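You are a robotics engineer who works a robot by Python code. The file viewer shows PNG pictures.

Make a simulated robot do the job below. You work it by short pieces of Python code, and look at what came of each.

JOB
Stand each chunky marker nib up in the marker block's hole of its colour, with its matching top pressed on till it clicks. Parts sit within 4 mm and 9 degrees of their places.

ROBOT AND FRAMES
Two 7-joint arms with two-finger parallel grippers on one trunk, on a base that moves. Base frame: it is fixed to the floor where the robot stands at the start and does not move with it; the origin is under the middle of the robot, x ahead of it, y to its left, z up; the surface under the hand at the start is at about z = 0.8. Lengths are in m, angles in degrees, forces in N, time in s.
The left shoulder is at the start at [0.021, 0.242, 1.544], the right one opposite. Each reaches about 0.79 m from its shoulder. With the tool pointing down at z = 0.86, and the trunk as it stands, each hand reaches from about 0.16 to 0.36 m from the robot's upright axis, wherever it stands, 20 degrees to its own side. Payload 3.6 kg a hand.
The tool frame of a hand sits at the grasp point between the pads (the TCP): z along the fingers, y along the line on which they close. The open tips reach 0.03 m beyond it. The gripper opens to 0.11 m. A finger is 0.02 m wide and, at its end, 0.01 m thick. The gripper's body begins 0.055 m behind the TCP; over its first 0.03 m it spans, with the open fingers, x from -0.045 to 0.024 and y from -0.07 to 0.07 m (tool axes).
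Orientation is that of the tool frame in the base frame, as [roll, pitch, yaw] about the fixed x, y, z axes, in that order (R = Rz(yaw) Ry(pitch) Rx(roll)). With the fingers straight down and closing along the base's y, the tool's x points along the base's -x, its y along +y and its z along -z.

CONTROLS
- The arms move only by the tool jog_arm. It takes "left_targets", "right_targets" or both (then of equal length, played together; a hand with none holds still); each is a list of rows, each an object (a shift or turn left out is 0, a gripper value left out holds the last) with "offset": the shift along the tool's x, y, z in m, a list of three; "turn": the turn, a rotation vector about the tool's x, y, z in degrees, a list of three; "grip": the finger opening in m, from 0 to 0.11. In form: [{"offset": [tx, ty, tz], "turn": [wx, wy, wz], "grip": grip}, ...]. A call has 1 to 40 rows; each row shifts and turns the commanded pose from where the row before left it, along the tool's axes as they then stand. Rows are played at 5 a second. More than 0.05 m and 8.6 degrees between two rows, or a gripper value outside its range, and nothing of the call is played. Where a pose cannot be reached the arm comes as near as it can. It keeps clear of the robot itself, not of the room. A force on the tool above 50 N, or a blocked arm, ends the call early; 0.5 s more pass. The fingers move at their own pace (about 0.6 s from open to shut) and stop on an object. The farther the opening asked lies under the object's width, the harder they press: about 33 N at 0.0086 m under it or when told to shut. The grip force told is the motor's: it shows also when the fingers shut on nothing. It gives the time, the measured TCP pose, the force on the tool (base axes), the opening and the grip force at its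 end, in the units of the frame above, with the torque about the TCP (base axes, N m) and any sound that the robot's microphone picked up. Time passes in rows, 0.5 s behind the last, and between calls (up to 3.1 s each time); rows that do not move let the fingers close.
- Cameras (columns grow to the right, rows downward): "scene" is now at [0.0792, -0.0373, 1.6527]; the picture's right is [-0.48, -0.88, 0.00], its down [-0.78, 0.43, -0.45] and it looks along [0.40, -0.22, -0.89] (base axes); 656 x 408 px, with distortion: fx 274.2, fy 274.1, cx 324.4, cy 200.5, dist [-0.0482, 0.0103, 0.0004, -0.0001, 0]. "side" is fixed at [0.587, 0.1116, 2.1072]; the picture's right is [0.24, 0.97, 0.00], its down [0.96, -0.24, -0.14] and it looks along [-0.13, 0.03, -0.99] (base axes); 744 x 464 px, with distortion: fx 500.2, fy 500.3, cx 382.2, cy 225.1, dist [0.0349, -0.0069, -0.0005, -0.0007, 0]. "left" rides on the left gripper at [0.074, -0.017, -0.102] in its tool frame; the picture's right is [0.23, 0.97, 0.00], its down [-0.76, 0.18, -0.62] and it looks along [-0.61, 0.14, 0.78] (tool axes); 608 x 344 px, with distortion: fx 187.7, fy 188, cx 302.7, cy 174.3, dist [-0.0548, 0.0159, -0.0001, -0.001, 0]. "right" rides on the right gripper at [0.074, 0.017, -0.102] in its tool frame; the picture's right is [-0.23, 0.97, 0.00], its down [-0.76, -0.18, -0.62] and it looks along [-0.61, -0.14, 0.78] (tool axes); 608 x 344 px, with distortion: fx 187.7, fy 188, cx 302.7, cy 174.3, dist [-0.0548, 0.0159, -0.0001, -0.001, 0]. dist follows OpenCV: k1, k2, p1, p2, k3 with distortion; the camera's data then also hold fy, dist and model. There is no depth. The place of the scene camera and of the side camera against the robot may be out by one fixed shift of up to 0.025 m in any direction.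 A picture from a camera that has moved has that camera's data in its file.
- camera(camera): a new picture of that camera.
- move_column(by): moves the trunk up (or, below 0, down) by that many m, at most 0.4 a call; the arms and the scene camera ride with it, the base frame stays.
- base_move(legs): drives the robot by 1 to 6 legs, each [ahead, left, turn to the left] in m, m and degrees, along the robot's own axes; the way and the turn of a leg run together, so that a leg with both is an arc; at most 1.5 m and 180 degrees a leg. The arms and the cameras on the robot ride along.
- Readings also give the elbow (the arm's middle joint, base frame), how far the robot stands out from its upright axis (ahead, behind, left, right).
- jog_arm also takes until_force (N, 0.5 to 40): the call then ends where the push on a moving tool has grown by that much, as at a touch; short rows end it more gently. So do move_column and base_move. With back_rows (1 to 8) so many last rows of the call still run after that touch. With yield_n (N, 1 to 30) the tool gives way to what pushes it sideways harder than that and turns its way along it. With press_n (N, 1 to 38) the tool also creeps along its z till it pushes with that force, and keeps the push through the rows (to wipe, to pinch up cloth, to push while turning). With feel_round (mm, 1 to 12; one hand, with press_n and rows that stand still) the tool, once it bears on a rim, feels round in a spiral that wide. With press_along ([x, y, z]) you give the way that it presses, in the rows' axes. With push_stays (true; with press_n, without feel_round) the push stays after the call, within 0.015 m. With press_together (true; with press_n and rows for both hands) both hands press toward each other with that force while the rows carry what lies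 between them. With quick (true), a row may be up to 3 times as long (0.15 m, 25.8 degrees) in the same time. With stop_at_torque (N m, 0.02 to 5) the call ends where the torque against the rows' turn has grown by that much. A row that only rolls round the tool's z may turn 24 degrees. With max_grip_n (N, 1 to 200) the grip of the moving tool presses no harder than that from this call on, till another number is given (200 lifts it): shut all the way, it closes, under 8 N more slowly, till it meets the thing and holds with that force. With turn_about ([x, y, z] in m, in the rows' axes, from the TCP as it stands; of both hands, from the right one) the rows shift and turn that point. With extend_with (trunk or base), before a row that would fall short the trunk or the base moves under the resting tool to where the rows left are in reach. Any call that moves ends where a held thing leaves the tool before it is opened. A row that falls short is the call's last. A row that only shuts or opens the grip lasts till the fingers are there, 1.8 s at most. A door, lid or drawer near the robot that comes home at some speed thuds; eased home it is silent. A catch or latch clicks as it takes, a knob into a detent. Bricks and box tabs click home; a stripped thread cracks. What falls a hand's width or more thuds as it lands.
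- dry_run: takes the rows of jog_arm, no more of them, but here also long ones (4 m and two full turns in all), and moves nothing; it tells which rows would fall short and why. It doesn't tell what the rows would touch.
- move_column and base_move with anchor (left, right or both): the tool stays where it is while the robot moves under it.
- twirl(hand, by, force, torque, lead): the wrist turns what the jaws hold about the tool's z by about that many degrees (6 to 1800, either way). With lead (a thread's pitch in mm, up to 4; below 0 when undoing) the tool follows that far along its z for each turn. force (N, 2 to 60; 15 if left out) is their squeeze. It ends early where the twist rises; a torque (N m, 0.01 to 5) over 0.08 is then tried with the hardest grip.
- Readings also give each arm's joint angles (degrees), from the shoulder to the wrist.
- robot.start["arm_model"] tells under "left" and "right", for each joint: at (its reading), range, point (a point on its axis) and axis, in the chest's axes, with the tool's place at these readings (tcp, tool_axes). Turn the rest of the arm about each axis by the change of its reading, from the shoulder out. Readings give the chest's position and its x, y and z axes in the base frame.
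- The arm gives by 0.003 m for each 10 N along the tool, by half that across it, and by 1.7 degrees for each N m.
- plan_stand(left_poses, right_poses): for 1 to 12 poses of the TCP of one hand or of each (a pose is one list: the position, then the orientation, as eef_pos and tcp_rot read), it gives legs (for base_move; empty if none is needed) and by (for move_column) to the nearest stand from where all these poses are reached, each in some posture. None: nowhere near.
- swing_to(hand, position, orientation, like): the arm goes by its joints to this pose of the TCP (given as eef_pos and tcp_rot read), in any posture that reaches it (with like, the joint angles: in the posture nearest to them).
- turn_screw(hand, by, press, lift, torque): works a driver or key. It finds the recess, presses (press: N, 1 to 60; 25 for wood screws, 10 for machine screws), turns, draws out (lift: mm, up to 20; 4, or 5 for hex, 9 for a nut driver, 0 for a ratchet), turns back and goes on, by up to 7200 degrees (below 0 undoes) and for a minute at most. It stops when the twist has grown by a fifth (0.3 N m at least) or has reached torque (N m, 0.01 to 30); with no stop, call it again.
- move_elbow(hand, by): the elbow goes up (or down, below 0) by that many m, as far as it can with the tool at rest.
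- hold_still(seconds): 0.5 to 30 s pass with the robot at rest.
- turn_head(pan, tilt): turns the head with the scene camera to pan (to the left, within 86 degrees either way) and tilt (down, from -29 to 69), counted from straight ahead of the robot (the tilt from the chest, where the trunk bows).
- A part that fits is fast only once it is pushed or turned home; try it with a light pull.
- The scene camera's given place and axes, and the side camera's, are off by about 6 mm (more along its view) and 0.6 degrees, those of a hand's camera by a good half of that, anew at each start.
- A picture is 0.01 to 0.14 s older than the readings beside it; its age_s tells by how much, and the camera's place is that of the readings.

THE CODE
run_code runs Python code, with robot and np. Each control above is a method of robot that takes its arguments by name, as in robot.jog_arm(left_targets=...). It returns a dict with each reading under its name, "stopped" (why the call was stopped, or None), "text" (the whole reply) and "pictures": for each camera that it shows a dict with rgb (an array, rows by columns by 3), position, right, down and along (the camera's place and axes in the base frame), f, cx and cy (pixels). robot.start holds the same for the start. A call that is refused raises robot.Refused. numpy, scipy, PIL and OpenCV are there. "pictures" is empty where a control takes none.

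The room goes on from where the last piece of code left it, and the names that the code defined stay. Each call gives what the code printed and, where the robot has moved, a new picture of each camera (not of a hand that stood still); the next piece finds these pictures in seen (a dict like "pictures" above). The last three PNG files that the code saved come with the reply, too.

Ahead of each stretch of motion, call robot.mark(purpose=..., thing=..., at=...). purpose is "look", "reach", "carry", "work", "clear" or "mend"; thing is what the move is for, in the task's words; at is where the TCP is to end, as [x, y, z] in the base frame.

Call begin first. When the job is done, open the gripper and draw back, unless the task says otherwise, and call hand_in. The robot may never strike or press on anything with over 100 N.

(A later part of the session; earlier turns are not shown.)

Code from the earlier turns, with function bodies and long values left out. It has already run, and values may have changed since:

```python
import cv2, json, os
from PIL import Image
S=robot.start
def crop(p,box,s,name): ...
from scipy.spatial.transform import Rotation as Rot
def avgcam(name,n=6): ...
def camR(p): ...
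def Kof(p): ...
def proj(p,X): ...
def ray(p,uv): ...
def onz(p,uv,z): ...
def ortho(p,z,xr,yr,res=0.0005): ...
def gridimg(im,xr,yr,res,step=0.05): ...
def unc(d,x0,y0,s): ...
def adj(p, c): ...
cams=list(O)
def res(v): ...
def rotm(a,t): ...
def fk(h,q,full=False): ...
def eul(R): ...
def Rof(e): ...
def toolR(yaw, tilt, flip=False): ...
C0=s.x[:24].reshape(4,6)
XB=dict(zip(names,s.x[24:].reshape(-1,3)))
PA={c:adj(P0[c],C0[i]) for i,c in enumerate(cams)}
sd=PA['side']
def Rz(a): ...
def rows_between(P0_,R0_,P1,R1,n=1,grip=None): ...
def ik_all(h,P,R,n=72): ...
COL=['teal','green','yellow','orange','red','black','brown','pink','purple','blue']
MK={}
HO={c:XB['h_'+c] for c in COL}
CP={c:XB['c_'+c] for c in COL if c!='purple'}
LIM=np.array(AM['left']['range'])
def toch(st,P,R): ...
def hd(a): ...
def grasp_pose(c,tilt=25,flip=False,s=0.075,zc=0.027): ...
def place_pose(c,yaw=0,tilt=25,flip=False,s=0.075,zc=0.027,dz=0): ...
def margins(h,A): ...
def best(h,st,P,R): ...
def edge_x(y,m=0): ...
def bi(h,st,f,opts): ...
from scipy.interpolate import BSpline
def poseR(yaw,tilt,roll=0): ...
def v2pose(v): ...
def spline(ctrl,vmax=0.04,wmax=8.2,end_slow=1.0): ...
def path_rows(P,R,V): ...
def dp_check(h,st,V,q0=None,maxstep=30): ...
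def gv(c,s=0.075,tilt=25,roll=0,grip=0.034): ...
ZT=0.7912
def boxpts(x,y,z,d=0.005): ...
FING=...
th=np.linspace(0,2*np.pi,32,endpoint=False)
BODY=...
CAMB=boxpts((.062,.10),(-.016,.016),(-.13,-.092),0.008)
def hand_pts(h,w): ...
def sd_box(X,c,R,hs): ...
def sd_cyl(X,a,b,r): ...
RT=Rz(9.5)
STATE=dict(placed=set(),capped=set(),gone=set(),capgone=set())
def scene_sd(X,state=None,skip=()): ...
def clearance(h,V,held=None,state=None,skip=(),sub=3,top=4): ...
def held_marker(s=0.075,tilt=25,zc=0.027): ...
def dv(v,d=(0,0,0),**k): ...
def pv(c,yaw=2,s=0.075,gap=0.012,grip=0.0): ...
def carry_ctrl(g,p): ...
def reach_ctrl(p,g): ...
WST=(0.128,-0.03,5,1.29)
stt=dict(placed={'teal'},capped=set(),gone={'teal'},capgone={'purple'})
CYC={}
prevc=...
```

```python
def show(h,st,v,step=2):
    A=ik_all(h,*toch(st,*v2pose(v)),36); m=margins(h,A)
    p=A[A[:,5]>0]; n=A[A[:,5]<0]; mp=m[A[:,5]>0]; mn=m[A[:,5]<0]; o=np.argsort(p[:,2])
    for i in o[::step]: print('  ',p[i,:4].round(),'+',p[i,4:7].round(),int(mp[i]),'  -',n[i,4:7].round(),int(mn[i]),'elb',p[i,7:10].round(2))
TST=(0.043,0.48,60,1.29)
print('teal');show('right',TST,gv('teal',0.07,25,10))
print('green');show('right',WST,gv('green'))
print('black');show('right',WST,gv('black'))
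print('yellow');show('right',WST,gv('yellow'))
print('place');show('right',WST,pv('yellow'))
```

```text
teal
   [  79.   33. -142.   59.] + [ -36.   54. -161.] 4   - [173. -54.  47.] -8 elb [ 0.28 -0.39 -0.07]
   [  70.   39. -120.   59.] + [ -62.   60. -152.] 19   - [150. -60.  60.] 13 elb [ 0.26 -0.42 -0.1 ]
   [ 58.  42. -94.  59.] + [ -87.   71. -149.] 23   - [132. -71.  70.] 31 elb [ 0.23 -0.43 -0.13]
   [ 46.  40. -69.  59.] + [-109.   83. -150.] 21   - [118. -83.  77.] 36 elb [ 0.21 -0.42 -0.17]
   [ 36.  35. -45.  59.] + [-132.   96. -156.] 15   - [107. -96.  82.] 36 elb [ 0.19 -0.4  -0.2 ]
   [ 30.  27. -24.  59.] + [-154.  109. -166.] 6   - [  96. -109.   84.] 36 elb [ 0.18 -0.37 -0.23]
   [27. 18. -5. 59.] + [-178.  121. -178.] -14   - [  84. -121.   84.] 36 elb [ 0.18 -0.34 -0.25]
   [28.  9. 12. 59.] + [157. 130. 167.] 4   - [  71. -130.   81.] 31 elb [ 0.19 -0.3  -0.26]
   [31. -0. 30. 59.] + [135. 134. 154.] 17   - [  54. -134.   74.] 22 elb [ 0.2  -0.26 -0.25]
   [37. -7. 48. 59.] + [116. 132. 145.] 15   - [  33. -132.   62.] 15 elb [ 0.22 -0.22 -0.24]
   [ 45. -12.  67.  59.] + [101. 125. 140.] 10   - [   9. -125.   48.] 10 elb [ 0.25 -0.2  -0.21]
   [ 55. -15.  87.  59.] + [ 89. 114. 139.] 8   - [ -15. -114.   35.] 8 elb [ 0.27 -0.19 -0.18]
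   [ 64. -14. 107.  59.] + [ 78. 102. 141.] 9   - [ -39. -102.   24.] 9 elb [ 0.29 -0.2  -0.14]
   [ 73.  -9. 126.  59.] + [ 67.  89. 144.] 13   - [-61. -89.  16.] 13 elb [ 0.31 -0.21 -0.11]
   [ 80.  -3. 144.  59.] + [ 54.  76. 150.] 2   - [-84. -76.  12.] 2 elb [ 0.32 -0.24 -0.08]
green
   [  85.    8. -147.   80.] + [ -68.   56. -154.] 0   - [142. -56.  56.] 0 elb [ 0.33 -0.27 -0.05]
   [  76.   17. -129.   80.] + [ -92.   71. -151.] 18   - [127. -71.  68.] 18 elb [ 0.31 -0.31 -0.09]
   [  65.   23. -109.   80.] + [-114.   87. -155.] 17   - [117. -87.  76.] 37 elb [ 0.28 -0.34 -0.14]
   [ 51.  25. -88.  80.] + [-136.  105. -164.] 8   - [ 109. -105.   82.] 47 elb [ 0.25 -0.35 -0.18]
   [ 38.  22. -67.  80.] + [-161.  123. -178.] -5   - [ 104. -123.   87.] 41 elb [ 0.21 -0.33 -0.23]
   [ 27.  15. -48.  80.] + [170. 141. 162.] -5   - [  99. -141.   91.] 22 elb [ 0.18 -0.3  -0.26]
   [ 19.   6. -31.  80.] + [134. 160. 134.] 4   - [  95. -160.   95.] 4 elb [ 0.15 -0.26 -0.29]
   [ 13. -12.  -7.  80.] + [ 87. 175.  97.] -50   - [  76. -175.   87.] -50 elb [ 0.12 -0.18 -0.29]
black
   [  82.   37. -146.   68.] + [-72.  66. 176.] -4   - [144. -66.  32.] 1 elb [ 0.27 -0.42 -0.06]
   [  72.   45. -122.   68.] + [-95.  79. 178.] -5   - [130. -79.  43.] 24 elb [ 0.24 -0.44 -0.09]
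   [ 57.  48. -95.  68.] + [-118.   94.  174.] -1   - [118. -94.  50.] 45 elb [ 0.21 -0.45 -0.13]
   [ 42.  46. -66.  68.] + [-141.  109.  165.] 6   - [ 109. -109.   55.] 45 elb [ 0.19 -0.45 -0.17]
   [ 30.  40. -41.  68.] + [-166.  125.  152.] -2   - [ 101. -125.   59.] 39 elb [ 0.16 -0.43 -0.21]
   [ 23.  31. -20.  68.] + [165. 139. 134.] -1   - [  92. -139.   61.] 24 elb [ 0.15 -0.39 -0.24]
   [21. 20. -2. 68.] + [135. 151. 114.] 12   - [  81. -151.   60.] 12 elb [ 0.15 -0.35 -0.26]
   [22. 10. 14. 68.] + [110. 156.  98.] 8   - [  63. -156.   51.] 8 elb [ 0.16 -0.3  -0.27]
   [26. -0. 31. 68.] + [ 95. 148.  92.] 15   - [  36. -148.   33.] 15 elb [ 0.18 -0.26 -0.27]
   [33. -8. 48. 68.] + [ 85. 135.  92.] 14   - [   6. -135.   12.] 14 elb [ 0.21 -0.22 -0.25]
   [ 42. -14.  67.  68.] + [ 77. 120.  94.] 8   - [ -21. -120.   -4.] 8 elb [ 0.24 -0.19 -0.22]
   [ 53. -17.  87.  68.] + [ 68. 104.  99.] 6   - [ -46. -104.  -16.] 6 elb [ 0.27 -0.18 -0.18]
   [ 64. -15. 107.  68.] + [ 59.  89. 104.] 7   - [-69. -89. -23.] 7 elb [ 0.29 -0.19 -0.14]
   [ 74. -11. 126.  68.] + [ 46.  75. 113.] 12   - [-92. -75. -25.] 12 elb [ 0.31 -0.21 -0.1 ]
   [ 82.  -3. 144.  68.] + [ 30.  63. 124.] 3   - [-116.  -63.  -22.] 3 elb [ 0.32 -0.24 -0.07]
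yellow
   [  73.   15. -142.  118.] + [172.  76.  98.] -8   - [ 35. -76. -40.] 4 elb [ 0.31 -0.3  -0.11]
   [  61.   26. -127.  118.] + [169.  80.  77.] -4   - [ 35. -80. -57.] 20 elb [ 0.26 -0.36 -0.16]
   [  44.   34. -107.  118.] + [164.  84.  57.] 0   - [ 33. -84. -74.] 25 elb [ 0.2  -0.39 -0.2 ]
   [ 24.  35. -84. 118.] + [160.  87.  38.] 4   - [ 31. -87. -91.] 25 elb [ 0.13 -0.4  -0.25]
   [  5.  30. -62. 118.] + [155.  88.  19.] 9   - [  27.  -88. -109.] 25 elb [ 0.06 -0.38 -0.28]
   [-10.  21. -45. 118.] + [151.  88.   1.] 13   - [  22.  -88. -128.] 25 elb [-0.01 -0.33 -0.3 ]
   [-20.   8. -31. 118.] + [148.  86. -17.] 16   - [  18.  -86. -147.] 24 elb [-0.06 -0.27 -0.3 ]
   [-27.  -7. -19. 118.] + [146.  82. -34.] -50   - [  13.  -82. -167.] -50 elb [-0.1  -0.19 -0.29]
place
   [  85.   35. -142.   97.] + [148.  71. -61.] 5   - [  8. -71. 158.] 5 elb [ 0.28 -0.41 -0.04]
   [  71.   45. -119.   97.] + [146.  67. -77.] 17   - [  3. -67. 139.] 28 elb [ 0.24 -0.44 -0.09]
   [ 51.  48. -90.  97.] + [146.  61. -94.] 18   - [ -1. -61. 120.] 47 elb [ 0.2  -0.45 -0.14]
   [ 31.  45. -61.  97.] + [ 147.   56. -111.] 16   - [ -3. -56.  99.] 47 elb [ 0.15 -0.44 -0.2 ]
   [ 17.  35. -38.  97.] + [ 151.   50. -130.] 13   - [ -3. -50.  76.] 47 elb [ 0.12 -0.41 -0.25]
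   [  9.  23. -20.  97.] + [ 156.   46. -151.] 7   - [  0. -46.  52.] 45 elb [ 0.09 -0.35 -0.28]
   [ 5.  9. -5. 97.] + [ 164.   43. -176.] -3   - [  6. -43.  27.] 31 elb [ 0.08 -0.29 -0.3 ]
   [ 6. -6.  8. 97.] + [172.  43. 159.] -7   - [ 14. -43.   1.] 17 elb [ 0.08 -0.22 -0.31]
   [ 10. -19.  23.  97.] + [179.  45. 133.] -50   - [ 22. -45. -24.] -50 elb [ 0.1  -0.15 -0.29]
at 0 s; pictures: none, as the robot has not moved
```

```python
LAST=dict(S)
def cur(h,r=None):
    r=r or LAST; return np.array(r[h+'_eef_pos']),Rof(r[h+'_tcp_rot'])
def stand(r=None):
    r=r or LAST; b=r['robot x, y, heading']; return (b[0],b[1],b[2],r['chest position'][2])
def pose2v(P,R,zc,grip,roll0=True):
    # yaw, roll, tilt from R = Rz(yaw) Rx(roll) Ry(-tilt) diag(-1,1,-1)
    a=Rot.from_matrix(R@np.diag([-1.,1,-1])).as_euler('ZXY',degrees=True)
    return np.r_[P+zc*R[:,2],a[0],-a[2],a[1],zc,grip]
def frch(st,P,R):
    Rb=Rz(st[2]); return Rb@P+np.array([st[0],st[1],st[3]]),Rb@R
def emu(h,st,V):
    P,R=cur(h); rows=[]
    for v in V:
        P1,R1=frch(stand(),*toch(st,*v2pose(v))); rows+=rows_between(P,R,P1,R1); P,R=P1,R1
    return robot.dry_run(**{h+'_targets':rows})['text']
for TST in [(0.043,0.48,60,1.29),(0.04,0.5,60,1.32),(0.04,0.5,55,1.29),(0.04,0.5,65,1.33)]:
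    drop=1.5438-TST[3]-0.12; print(TST)
    for h,g in [('right',gv('teal',0.07,25,10)),('left',np.r_[CP['purple']-[0,0,.014],10,35,0,0.02,0.045])]:
        v0=pose2v(*frch(TST,*toch(stand(),*cur(h))),g[6],0.11); v1=dv(v0,(0,0,drop))
        V=np.vstack([np.linspace(v0,v1,6),spline([v1,dv(g,(0,0,.11)),dv(g,(0,0,.06))]),dv(g,(0,0,.03)),g])
        m,i,Q=dp_check(h,TST,V,np.array(S[h+'_joint angles']))
        print(' ',h,round(m),i,None if Q is None else Q[-1,:7].round(),clearance(h,V[5:],skip=('table',),top=3))
        print('   ',emu(h,TST,V))
```

```text
(0.043, 0.48, 60, 1.29)
  right 2 None [ 29.   6.  17.  59. 151. 131. 164.] [('body', 'board', np.float64(-4.8), 6.7), ('body', 'wall', np.float64(-3.5), 10.0), ('fing', 'Mteal', np.float64(6.5), 11.7)]
    every row is in reach
  left 36 None [ 52.  13. -86.  62.  66. -39.  16.] [('fing', 'Cpurple', np.float64(12.7), 12.7), ('body', 'disp', np.float64(22.8), 13.0), ('fing', 'disp', np.float64(25.1), 5.7)]
    every row is in reach
(0.04, 0.5, 60, 1.32)
  right 7 None [ 28.   5.  23.  55. 149. 126. 161.] [('body', 'board', np.float64(-4.8), 6.7), ('body', 'wall', np.float64(-3.5), 10.0), ('fing', 'Mteal', np.float64(6.5), 11.7)]
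    every row is in reach
  left 33 None [ 49.  10. -87.  58.  61. -36.  16.] [('fing', 'Cpurple', np.float64(12.7), 12.7), ('body', 'disp', np.float64(22.8), 13.0), ('fing', 'disp', np.float64(31.9), 5.7)]
    every row is in reach
(0.04, 0.5, 55, 1.29)
  right 2 None [ 31.   4.  15.  55. 149. 130. 162.] [('body', 'wall', np.float64(-3.5), 9.0), ('body', 'board', np.float64(-2.3), 5.7), ('fing', 'Mteal', np.float64(6.5), 10.7)]
    every row is in reach
  left 37 None [ 56.  20. -95.  72.  56. -37.  35.] [('fing', 'Cpurple', np.float64(12.7), 11.7), ('body', 'disp', np.float64(22.8), 12.0), ('fing', 'disp', np.float64(25.0), 5.0)]
    every row is in reach
(0.04, 0.5, 65, 1.33)
  right 9 None [ 24.   5.  32.  60. 145. 127. 157.] [('body', 'board', np.float64(-5.0), 7.3), ('body', 'wall', np.float64(-3.5), 10.0), ('fing', 'Mteal', np.float64(6.5), 11.7)]
    every row is in reach
  left 24 None [ 45.   1. -78.  46.  66. -37.  -1.] [('fing', 'Cpurple', np.float64(12.7), 12.7), ('body', 'disp', np.float64(22.8), 13.0), ('fing', 'disp', np.float64(37.6), 12.0)]
    every row is in reach
at 0 s; pictures: scene, side
```

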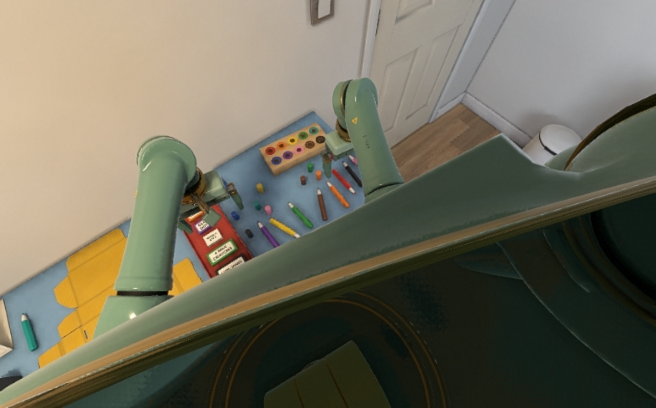

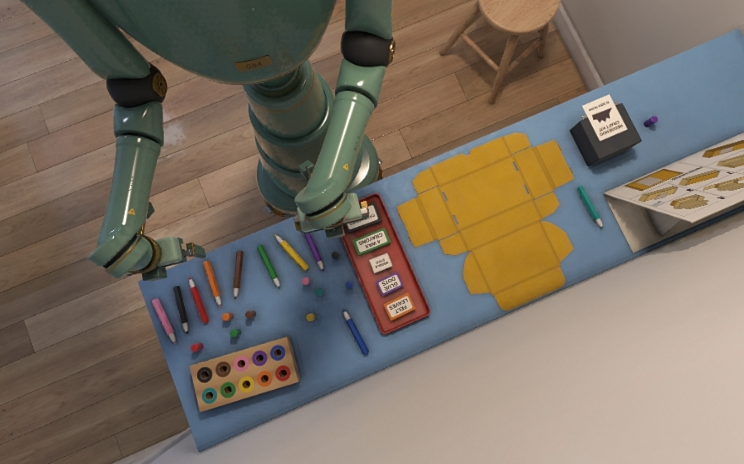

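```python
LOG=[]
def rec(r,show=True):
    global LAST
    LAST=r; LOG.append(r)
    if show:
        print('t',r.get('clock'),'stopped:',r['stopped'],'base',r['robot x, y, heading'],'chest',r['chest position'])
        for h in ['left','right']:
            if h+'_eef_pos' in r: print(' ',h,r[h+'_eef_pos'],r[h+'_tcp_rot'],'F',r[h+'_contact_force'],'w',r[h+'_gripper_width'],r[h+'_gripper_force'],'q',r[h+'_joint angles'])
        known=('clock','left_','right_','trunk travel','robot x','stands out','chest ','head pan')
        for l in r['text'].split('\n'):
            if not l.startswith(known): print('  >>',l)
    return r
def leg(a,b):
    t=b[2]-a[2]; d=Rz(-a[2]-t/2)@np.array([b[0]-a[0],b[1]-a[1],0]); k=1 if abs(t)<1e-6 else np.radians(t/2)/np.sin(np.radians(t/2))
    return [float(d[0]*k),float(d[1]*k),float(t)]
robot.mark(purpose='reach',thing='teal marker and purple top',at=[0.50,0.70,0.825])
l=leg(stand(),(0.015,0.245,31)); print(l)
r=rec(robot.base_move(legs=[l]))
```

```text
[0.08284080579359077, 0.23356047832380522, 31.0]
t 2.9 stopped: None base [0.0169, 0.2559, 29.6] chest [0.0161, 0.2559, 1.5438]
  left [0.3379, 0.5097, 1.0959] [179.9, -0.1, -150.2] F [1.3, -0.3, 0.4] w 0.11 0.0 q [20.5, -5.5, -27.9, 79.7, 48.6, -124.7, 72.6]
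  right [0.5025, 0.2053, 1.0655] [179.9, 0.0, -150.3] F [-0.6, -1.0, 0.2] w 0.1099 0.1 q [12.2, -3.3, 11.9, 86.4, 133.0, 120.7, 127.0]
at 3 s; pictures: scene, right, left, side
```

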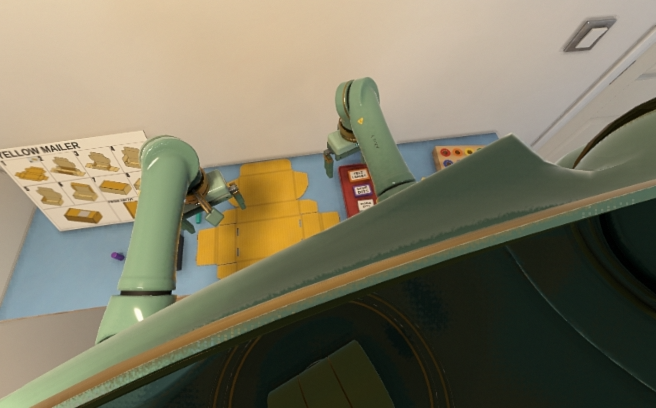

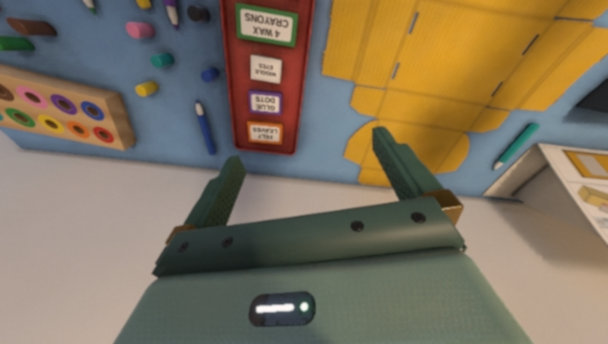

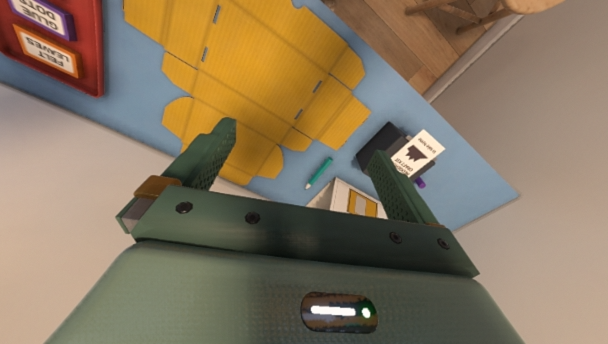

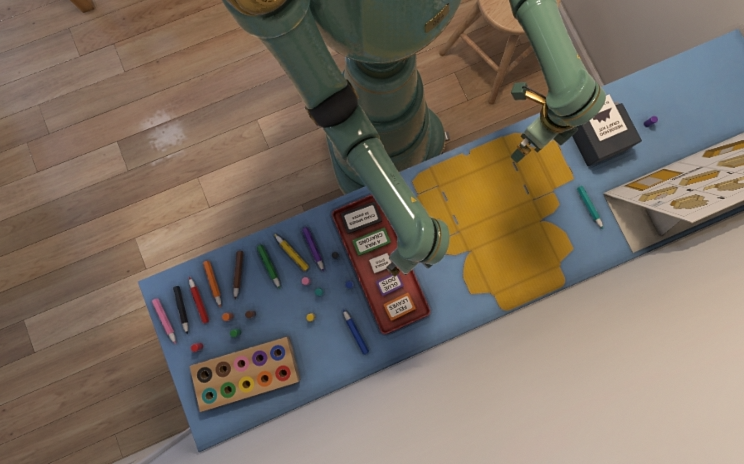

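```python
P1={k:avgcam(k,4) for k in ['side','scene','right','left']}; R1=LAST
PB={c:adj(P1[c],C0[i]) for i,c in enumerate(cams)}
def tri(obs):
    A=np.zeros((3,3)); b=np.zeros(3)
    for p,uv in obs:
        d=ray(p,uv)[0]; M=np.eye(3)-np.outer(d,d); A+=M; b+=M@p['position']
    X=np.linalg.solve(A,b); return X,[np.round(proj(p,X)[0]-uv,1) for p,uv in obs]
print('foot',onz(PB['left'],(407,13),0.0),onz(sd,(491,102),0.0))
print('board top',tri([(PB['side'],(692.5,222.5)),(PB['scene'],(143,130.5))]))
print('teal tip',[np.round(proj(PB[k],XB['t_teal'])[0],1) for k in cams])
BODY=np.vstack([boxpts((-.045,.024),(-.055,.055),(-.125,-.055),0.008)]+[np.c_[.048*np.cos(th),.048*np.sin(th),np.full(32,z)] for z in np.arange(-.24,-.12,.015)])
def lat(v): return Rz(v[3])@np.array([0,1.,0])
for TST in [(0.04,0.49,60,1.32),(0.04,0.49,65,1.32),(0.04,0.49,60,1.29)]:
    drop=1.5438-TST[3]-0.12; g=gv('teal',0.07,18,0,0.054); g=dv(g,-0.014*lat(g)); h='right'
    v0=pose2v(*frch(TST,*toch(stand(),*cur(h))),g[6],0.11); v1=dv(v0,(0,0,drop)); hv=dv(g,np.array([0,0,.04])-0.008*lat(g))
    V=np.vstack([np.linspace(v0,v1,6),spline([v1,dv(hv,(-0.01,-0.03,.06)),hv]),g])
    m,i,Q=dp_check(h,TST,V,np.array(LAST[h+'_joint angles']))
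    print(TST,round(m),i,None if Q is None else Q[-1,:7].round(),clearance(h,V[5:],skip=('table',),top=3))
crop(P1['left'],(270,100,470,230),6,'a.png'); crop(P1['scene'],(0,110,260,330),4,'b.png')
```

```text
foot [[-0.1148  0.7947  0.    ]] [[-0.1164  0.7923  0.    ]]
board top (array([0.5916, 0.7743, 1.0723]), [array([-3.1,  1.5]), array([-2.6, -0.4])])
teal tip [array([601.9, 228.8]), array([195.8, 190.7]), array([306.5, 189.6]), array([492.5, 170. ])]
(0.04, 0.49, 60, 1.32) 8 None [ 29.  -3.  29.  60. 127. 126. 162.] [('fing', 'Mteal', np.float64(3.7), 10.7), ('body', 'board', np.float64(6.7), 11.0), ('fing', 'board', np.float64(13.3), 11.0)]
(0.04, 0.49, 65, 1.32) 6 None [ 22.   3.  25.  67. 135. 131. 164.] [('fing', 'Mteal', np.float64(3.7), 10.7), ('body', 'board', np.float64(6.7), 11.0), ('fing', 'board', np.float64(13.3), 11.0)]
(0.04, 0.49, 60, 1.29) 2 None [ 26.   3.  17.  67. 134. 137. 163.] [('fing', 'Mteal', np.float64(3.7), 10.7), ('body', 'board', np.float64(6.7), 11.0), ('fing', 'board', np.float64(13.3), 11.0)]
at 3 s; pictures: a.png, b.png
```

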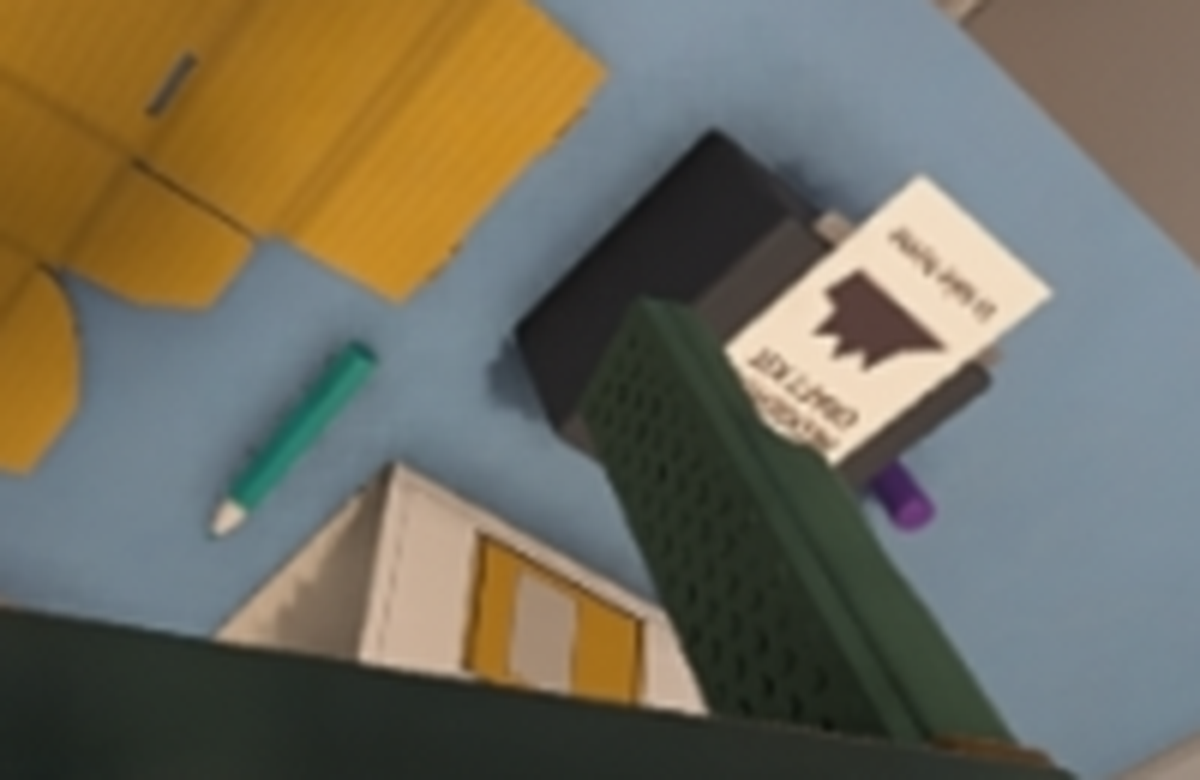

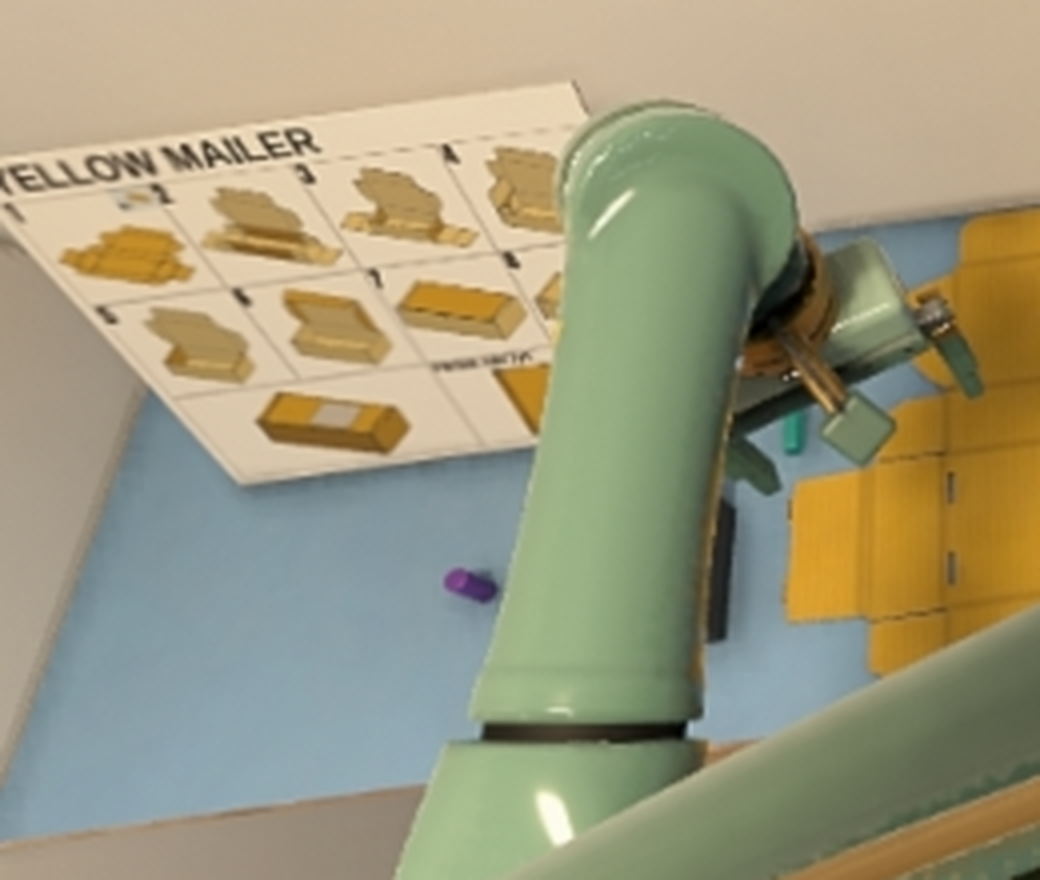

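```python
g=gv('teal',0.07,18,0,0.054); g=dv(g,-0.014*lat(g)); gp=np.r_[CP['purple']-[0,0,.014],10,35,0,0.02,0.045]
for x,y in [(0.04,0.49),(0.05,0.49)]:
  for hdg in [48,52,56,60,64]:
    o=[]
    for z in [1.26,1.29,1.32,1.35]:
        st=(x,y,hdg,z); m=[]
        for v in [g,dv(g,(0,-0.01,0.07))]:
            A=ik_all('right',*toch(st,*v2pose(v)),120)
            A=A[(A[:,5]>0)&(A[:,4]>0)&(A[:,6]>0)&(A[:,2]<60)] if len(A) else A
            m.append(margins('right',A).max() if len(A) else -99)
        o.append((int(m[0]),int(m[1]),int(best('left',st,*v2pose(gp))[0])))
    print(x,y,hdg,o)
```

```text
0.04 0.49 48 [(12, 6, 54), (9, 12, 52), (4, 15, 49), (-99, 12, 42)]
0.04 0.49 52 [(16, 5, 49), (13, 9, 47), (9, 17, 44), (1, 15, 36)]
0.04 0.49 56 [(19, 3, 44), (15, 7, 41), (12, 14, 38), (8, 17, 30)]
0.04 0.49 60 [(16, 2, 38), (17, 6, 36), (14, 12, 32), (12, 20, 22)]
0.04 0.49 64 [(14, 3, 32), (20, 6, 30), (17, 11, 26), (14, 17, 12)]
0.05 0.49 48 [(12, 6, 56), (9, 11, 54), (6, 15, 51), (-6, 12, 44)]
0.05 0.49 52 [(15, 2, 51), (12, 9, 48), (9, 15, 46), (3, 15, 39)]
0.05 0.49 56 [(17, 1, 46), (15, 6, 43), (12, 12, 40), (9, 17, 33)]
0.05 0.49 60 [(14, 1, 40), (17, 4, 38), (14, 11, 34), (11, 19, 26)]
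0.05 0.49 64 [(12, 1, 35), (19, 4, 32), (16, 9, 28), (13, 16, 17)]
at 3 s; pictures: none, as the robot has not moved
```

```python
l=leg(stand(),(0.04,0.485,61)); print(l)
r=rec(robot.base_move(legs=[l]))
```

```text
[0.18135356526245575, 0.14655540788207114, 31.4]
t 5.3 stopped: None base [0.0336, 0.4848, 62.2] chest [0.0343, 0.4875, 1.5445]
  left [0.1707, 0.8732, 1.0954] [-179.9, -0.1, -117.8] F [0.2, 0.3, -1.1] w 0.11 0.2 q [20.5, -5.5, -27.9, 79.7, 48.6, -124.7, 72.6]
  right [0.4735, 0.7035, 1.0636] [-179.9, -0.1, -117.8] F [0.0, 0.2, 0.7] w 0.1099 0.1 q [12.3, -3.3, 11.8, 86.4, 133.0, 120.8, 127.0]
at 5 s; pictures: scene, right, left, side
```

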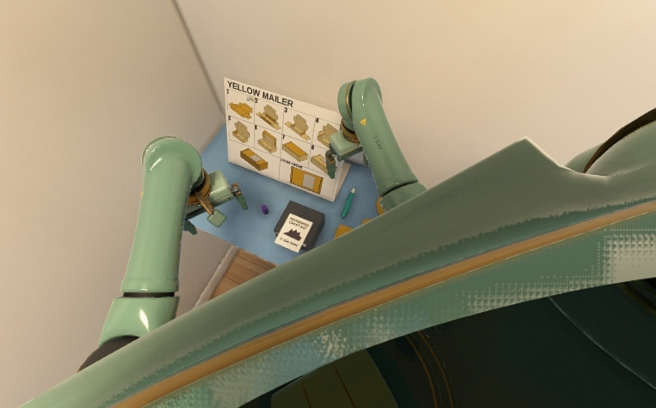

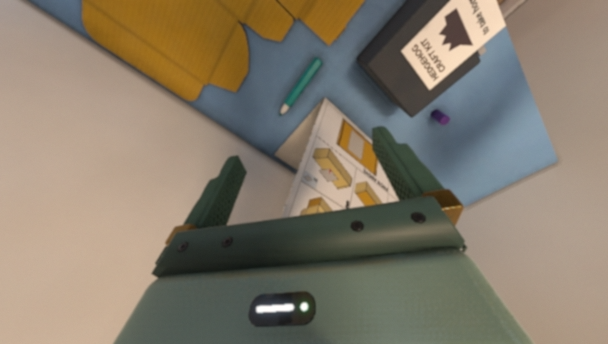

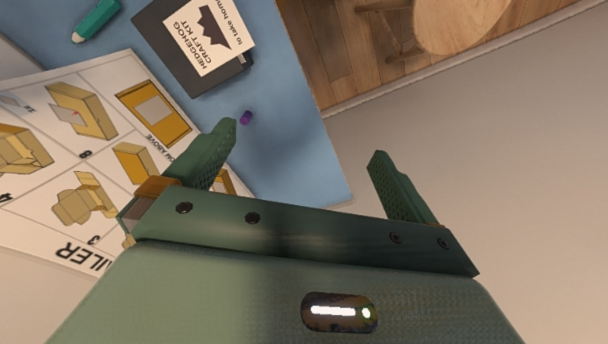

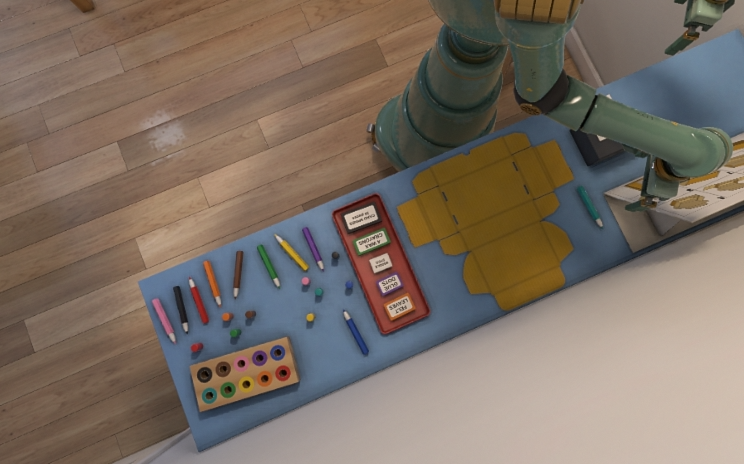

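```python
P2={k:avgcam(k,4) for k in ['side','scene','right','left']}; R2=LAST
PC={c:adj(P2[c],C0[i]) for i,c in enumerate(cams)}
print('label corner',tri([(PC['right'],(430,90)),(PC['left'],(199,77)),(PC['scene'],(312,223))]))
print('disp top corner',tri([(PC['right'],(412,116)),(PC['left'],(194,98)),(PA['side'],(641.5,140.2))]))
crop(P2['right'],(230,20,480,200),5,'a.png'); crop(P2['left'],(50,0,300,160),5,'b.png')
for k in ['right','left','scene']: print(k,proj(PC[k],[XB['t_teal'],MK['teal']['butt'],CP['purple'],XB['B_low']]).round(1).tolist())
```

```text
label corner (array([0.3317, 0.7891, 0.8762]), [array([-11.2, -13.1]), array([-16.6, -21.6]), array([-16.2,  -8.1])])
disp top corner (array([0.3596, 0.8516, 0.8647]), [array([0.8, 2.1]), array([0. , 1.5]), array([-2.7,  0.2])])
right [[281.8, 118.5], [322.3, 65.2], [445.0, 123.2], [326.7, 101.8]]
left [[76.6, 47.0], [120.2, 7.3], [245.8, 123.5], [133.5, 53.4]]
scene [[349.3, 185.1], [336.6, 214.6], [258.5, 205.6], [327.7, 199.6]]
at 5 s; pictures: a.png, b.png
```

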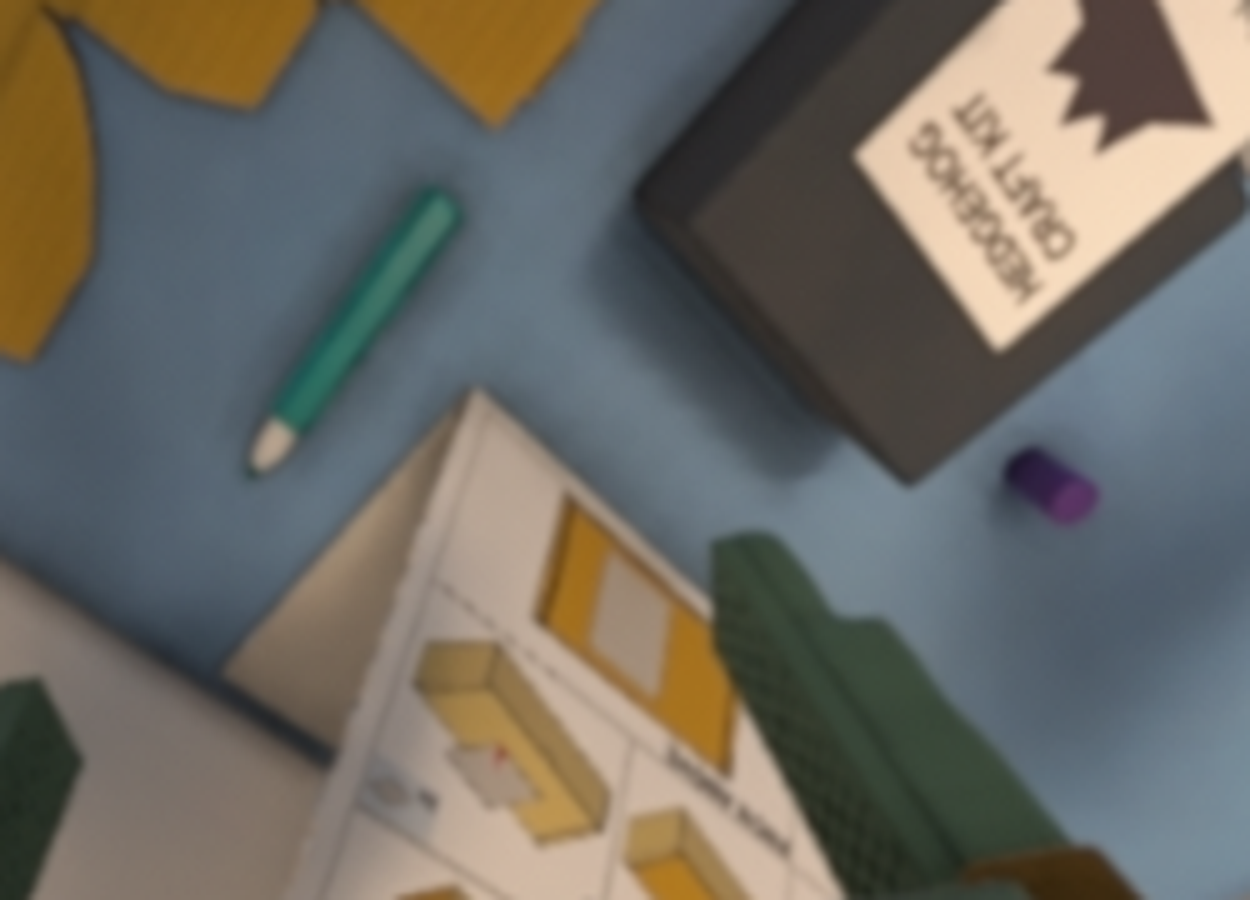

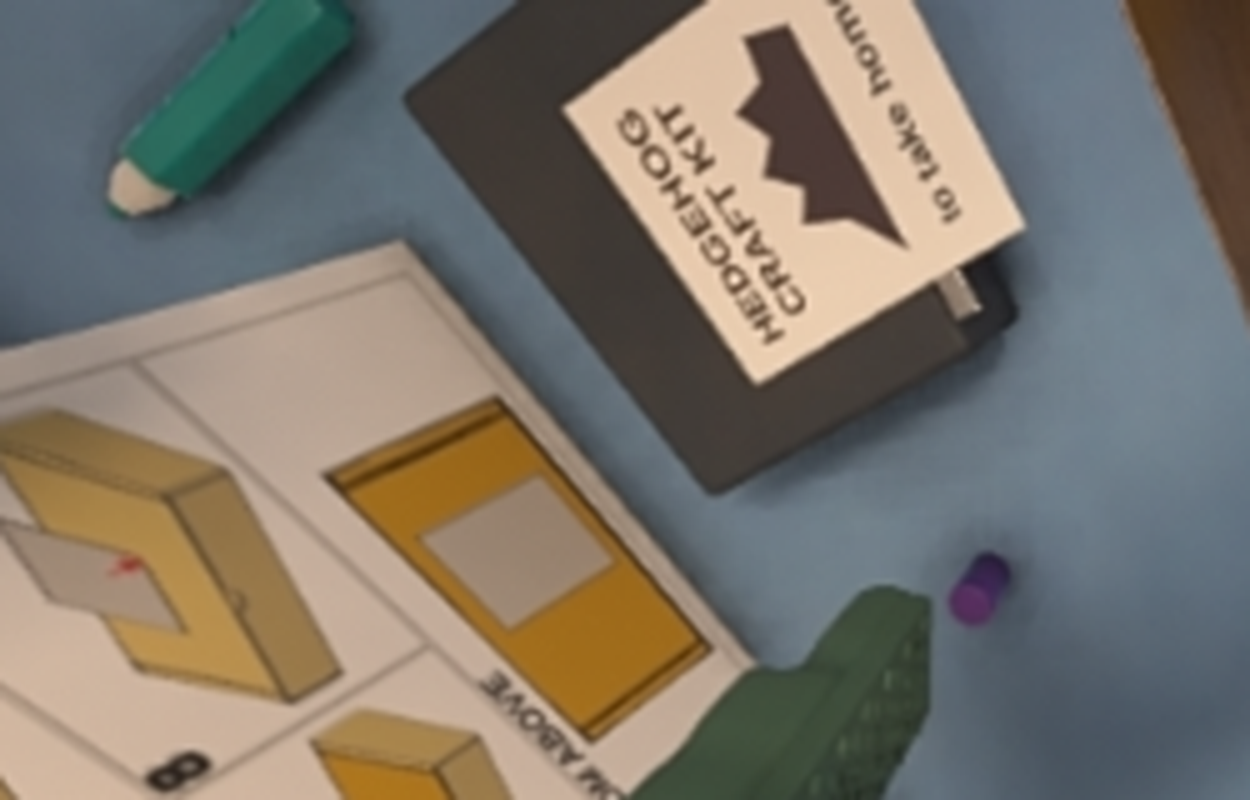

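```python
g=unc(dict(tip=(251,478),butt=(447,201),low=(477,385),far=(220,672),cap=(1073,502),flap=(497,130),e2=(330,760),e3=(290,880)),230,20,5)
gl=unc(dict(tip=(112,213),low=(402,239),cap=(972,604)),50,0,5)
pr=PC['right']; pl=PC['left']
tt=onz(pr,g['tip'],0.7992)[0]; tb=onz(pr,g['butt'],0.7992)[0]; bl=onz(pr,g['low'],0.7966)[0]; bf=onz(pr,g['far'],0.7934)[0]
print(tt,tb,np.linalg.norm(tt-tb),bl,bf,onz(pr,g['cap'],0.8265),onz(pl,gl['cap'],0.8265),onz(pl,gl['low'],0.7966))
print(tri([(pr,g['cap']),(pl,gl['cap'])]),tri([(pr,g['low']),(pl,gl['low'])]))
d=tt-tb; psi=np.degrees(np.arctan2(d[1],d[0])); print(psi,np.degrees(np.arctan2(*(bf-bl)[1::-1])))
n=Rz(psi)@[0,1,0]; print('gap',(bl-tb)@n,(bf-tb)@n)
# side edge of the board: plane through low corner
nb=Rz(np.degrees(np.arctan2(*(bf-bl)[1::-1])))@[0,1,0]
for k in ['e2','e3']:
    dd=ray(pr,g[k])[0]; X=pr['position']+dd*((bl-pr['position'])@nb)/(dd@nb); print(k,X,np.degrees(np.arctan2((X-bl)@RT[:,0],X[2]-bl[2])))
```

```text
[0.5508 0.717  0.7992] [0.4304 0.691  0.7992] 0.12320388770876323 [0.4599 0.7477 0.7966] [0.6307 0.7752 0.7934] [[0.3058 0.9213 0.8265]] [[0.3073 0.9218 0.8265]] [[0.462  0.7486 0.7966]]
(array([0.3064, 0.9209, 0.8278]), [array([-0. ,  0.3]), array([ 0.1, -0.3])]) (array([0.4602, 0.7481, 0.7981]), [array([0. , 0.5]), array([-0. , -0.6])])
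12.174865573448255 9.143520332444186
gap 0.049208131054109185 0.0400603054594919
e2 [0.5388 0.7604 0.952 ] 27.2126109269553
e3 [0.5533 0.7627 0.9898] 26.085586042312364
at 5 s; pictures: none, as the robot has not moved
```

```python
def overlay(p,box,s,items):
    im=np.array(Image.fromarray(p['rgb']).crop(box).resize((int((box[2]-box[0])*s),int((box[3]-box[1])*s)),Image.LANCZOS))
    for X,col,mode in items:
        uv=(proj(p,X)-box[:2]+.5)*s-.5
        if mode=='pts':
            for a in uv: cv2.circle(im,(int(round(a[0])),int(round(a[1]))),2,col,-1)
        else: cv2.polylines(im,[np.round(uv*16).astype(np.int32)],mode=='loop',col,1,cv2.LINE_AA,4)
    return im
def sph(p,c,r):
    d=c-p['position']; d/=np.linalg.norm(d); a=np.cross(d,[0.3,0.1,1]); a/=np.linalg.norm(a); b=np.cross(d,a); return c+r*(np.outer(np.cos(th),a)+np.outer(np.sin(th),b))
def model_items(p,r,h):
    P,R=cur(h,r); W=P-0.19*R[:,2]; it=[(sph(p,W,x),(255,0,0),'loop') for x in (0.002,0.05,0.07)]
    for z in (-0.075,-0.12): it.append((P+np.array([[-.045,-.055,z],[.024,-.055,z],[.024,.055,z],[-.045,.055,z]])@R.T,(255,255,0),'loop'))
    return it
ims=[]
for p,r,h in [(PA['side'],S,'right'),(PA['side'],S,'left'),(PB['side'],R1,'right'),(PA['scene'],S,'right'),(PA['scene'],S,'left'),(PB['side'],R1,'left')]:
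    P,R=cur(h,r); c=proj(p,P-0.13*R[:,2])[0].round().astype(int); ims.append(overlay(p,(c[0]-65,c[1]-65,c[0]+65,c[1]+65),4,model_items(p,r,h)))
Image.fromarray(np.vstack([np.hstack(ims[:3]),np.hstack(ims[3:])])).save('a.png')
```

```text
at 5 s; pictures: a.png
```

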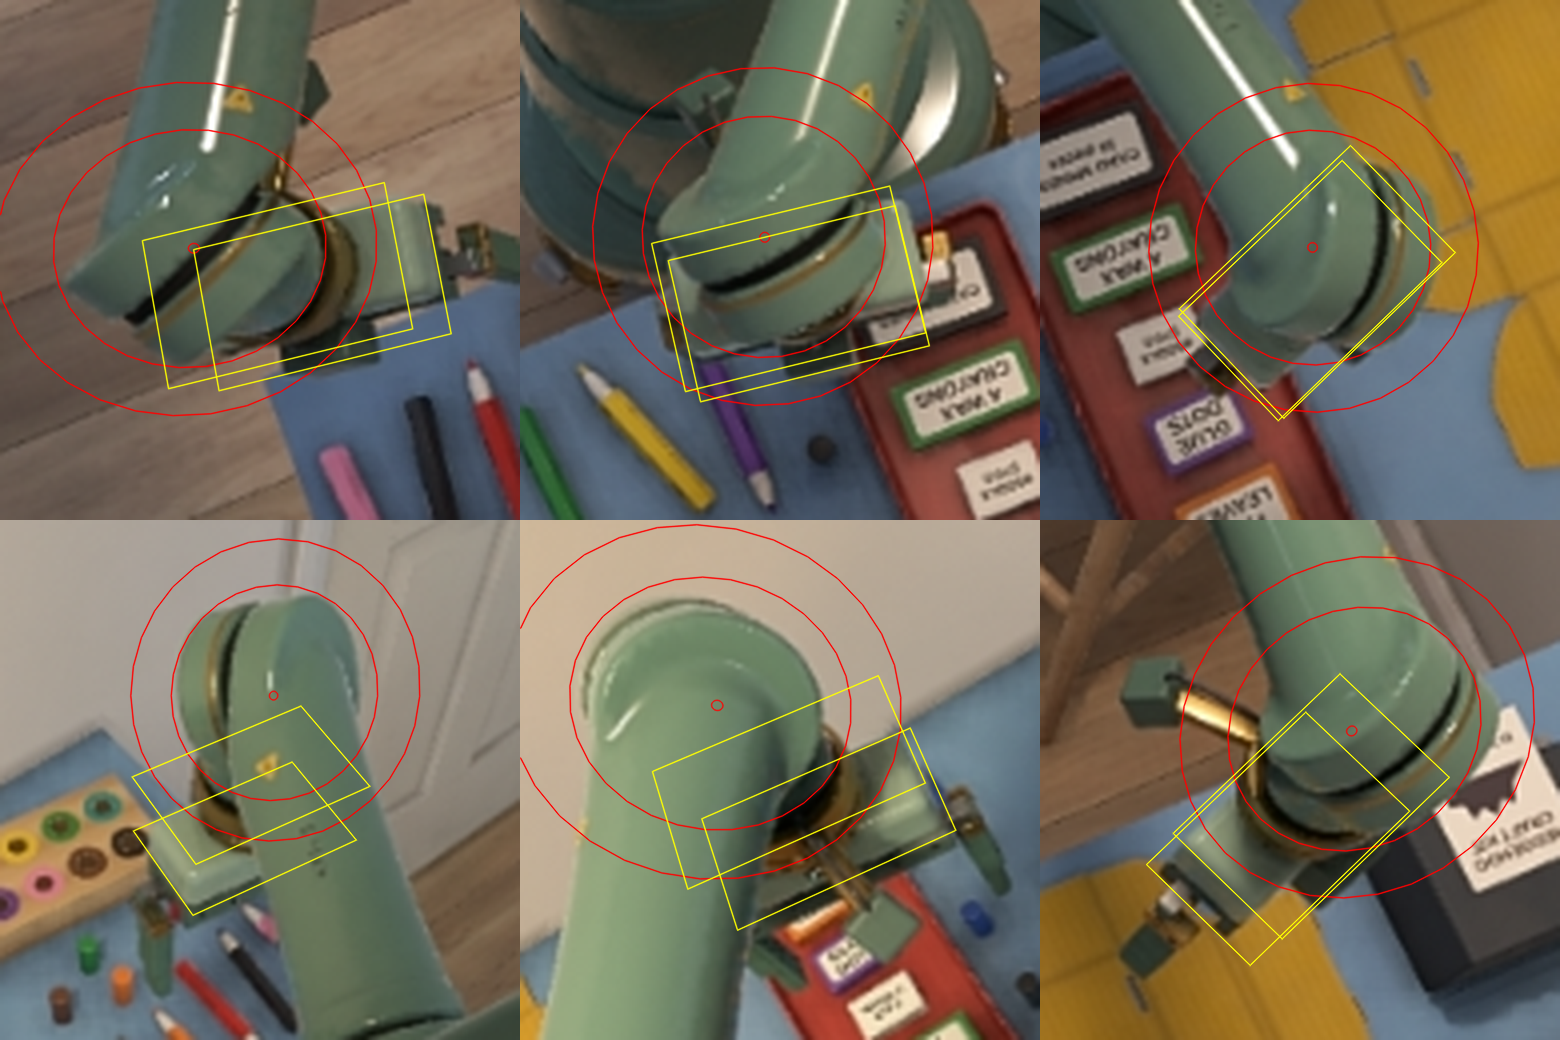

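```python
BODY=np.vstack([boxpts((-.045,.024),(-.053,.053),(-.12,-.055),0.008)]+[np.c_[r*np.cos(th),r*np.sin(th),np.full(32,z)] for z,r in [(-.13,.035),(-.145,.035),(-.16,.045),(-.175,.051),(-.19,.053),(-.205,.051),(-.22,.044),(-.235,.028),(-.243,.005)]])
gT=np.r_[tb+0.07*hd(psi),10.5,-18,0,0.026,0.056]
gP=np.r_[0.3066,0.9213,0.8125,5,45,0,0.02,0.05]
DROP=0.214; TST=stand(); T2=(TST[0],TST[1],TST[2],TST[3]-DROP)
hR=dv(gT,np.array([0,0,0.045+DROP])-0.022*lat(gT)); hL=dv(gP,(-0.012,0,0.045+DROP))
def curv(h,zc,grip=None,yawnear=0):
    v=pose2v(*cur(h),zc,LAST[h+'_gripper_width'] if grip is None else grip); v[3]+=360*round((yawnear-v[3])/360); return v
VR=spline([curv('right',0.026),hR],wmax=7.5); VL=spline([curv('left',0.02),hL])
def resamp(V,v0,n):
    A=np.vstack([v0,V]); t=np.linspace(0,len(V),n+1)[1:]; return np.array([np.interp(t,np.arange(len(A)),A[:,j]) for j in range(8)]).T
n=max(len(VR),len(VL)); VR=resamp(VR,curv('right',0.026),n); VL=resamp(VL,curv('left',0.02),n)
dr=np.array([0.003,0.009,0])
for h,V,g_,off in [('right',VR,gT,0.013),('left',VL,gP,0)]:
    W=np.vstack([V,dv(V[-1],(0,0,-DROP/2)),dv(V[-1],(0,0,-DROP)),dv(g_,-off*lat(g_))])
    print(h,clearance(h,[dv(v,dr) for v in W],skip=('table',),top=4))
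    Vc=np.vstack([V,dv(g_,np.array([0,0,DROP])-off*lat(g_))]); m,i,Q=dp_check(h,TST,Vc,np.array(LAST[h+'_joint angles'])); print(m,Q[-1,:7].round())
    print(robot.dry_run(**{h+'_targets':path_rows(*cur(h),Vc)})['text'])
```

```text
right [('fing', 'Mteal', np.float64(5.4), 13.7), ('body', 'board', np.float64(7.6), 14.0), ('fing', 'board', np.float64(11.5), 14.0), ('body', 'wall', np.float64(31.5), 11.0)]
14.697862310836285 [ 32.  -6.  43.  59. 119. 121. 157.]
every row is in reach
left [('fing', 'Cpurple', np.float64(13.8), 13.7), ('body', 'disp', np.float64(32.2), 14.0), ('fing', 'disp', np.float64(38.2), 14.0), ('body', 'Cpurple', np.float64(56.0), 14.0)]
23.388359897830313 [ 34.   1. -51.  45.  69. -36. -34.]
every row is in reach
at 5 s; pictures: scene, side
```

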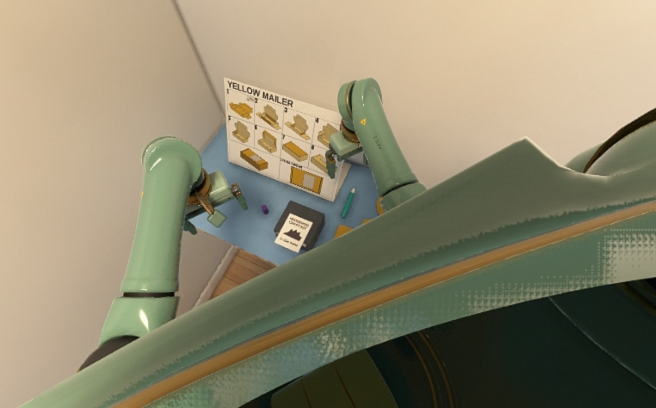

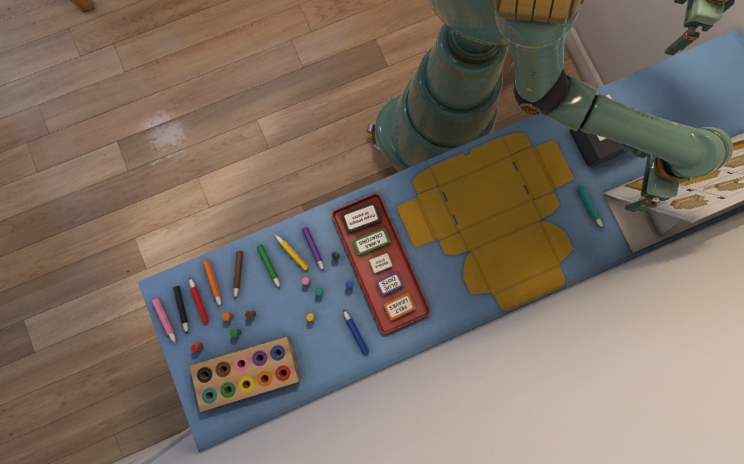

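```python
def err(h,v):
    P,R=cur(h); P1,R1=v2pose(v); return 'err mm',((P-P1)*1000).round(1),'deg',np.degrees(Rot.from_matrix(R@R1.T).as_rotvec()).round(2)
robot.mark(purpose='reach',thing='teal marker and purple top',at=[float(x) for x in v2pose(gT)[0]])
r=rec(robot.jog_arm(right_targets=path_rows(*cur('right'),VR),left_targets=path_rows(*cur('left'),VL)))
print(err('right',VR[-1]),err('left',VL[-1]))
```

```text
t 9.4 stopped: None base [0.0338, 0.4844, 62.2] chest [0.036, 0.4838, 1.5436]
  left [0.2794, 0.9189, 1.0853] [-180.0, 44.9, -175.0] F [-0.4, 0.7, -0.1] w 0.0499 0.1 q [32.6, 9.4, -52.5, 64.9, 61.7, -45.2, -15.2]
  right [0.5098, 0.6854, 1.0829] [-180.0, -18.1, -169.5] F [-1.0, 0.1, -0.1] w 0.0557 0.1 q [24.1, 0.4, 25.7, 72.7, 122.2, 143.5, 152.3]
  >> left joints allow a turn about the tool's z of: [340.0, -150.0]
  >> right joints allow a turn about the tool's z of: [30.0, -350.0]
('err mm', array([-0.9, -0.2, -0. ]), 'deg', array([-0.02,  0.1 ,  0.  ])) ('err mm', array([-1.1, -1.2, -0.3]), 'deg', array([-0.01,  0.1 , -0.  ]))
at 9 s; pictures: scene, right, left, side
```

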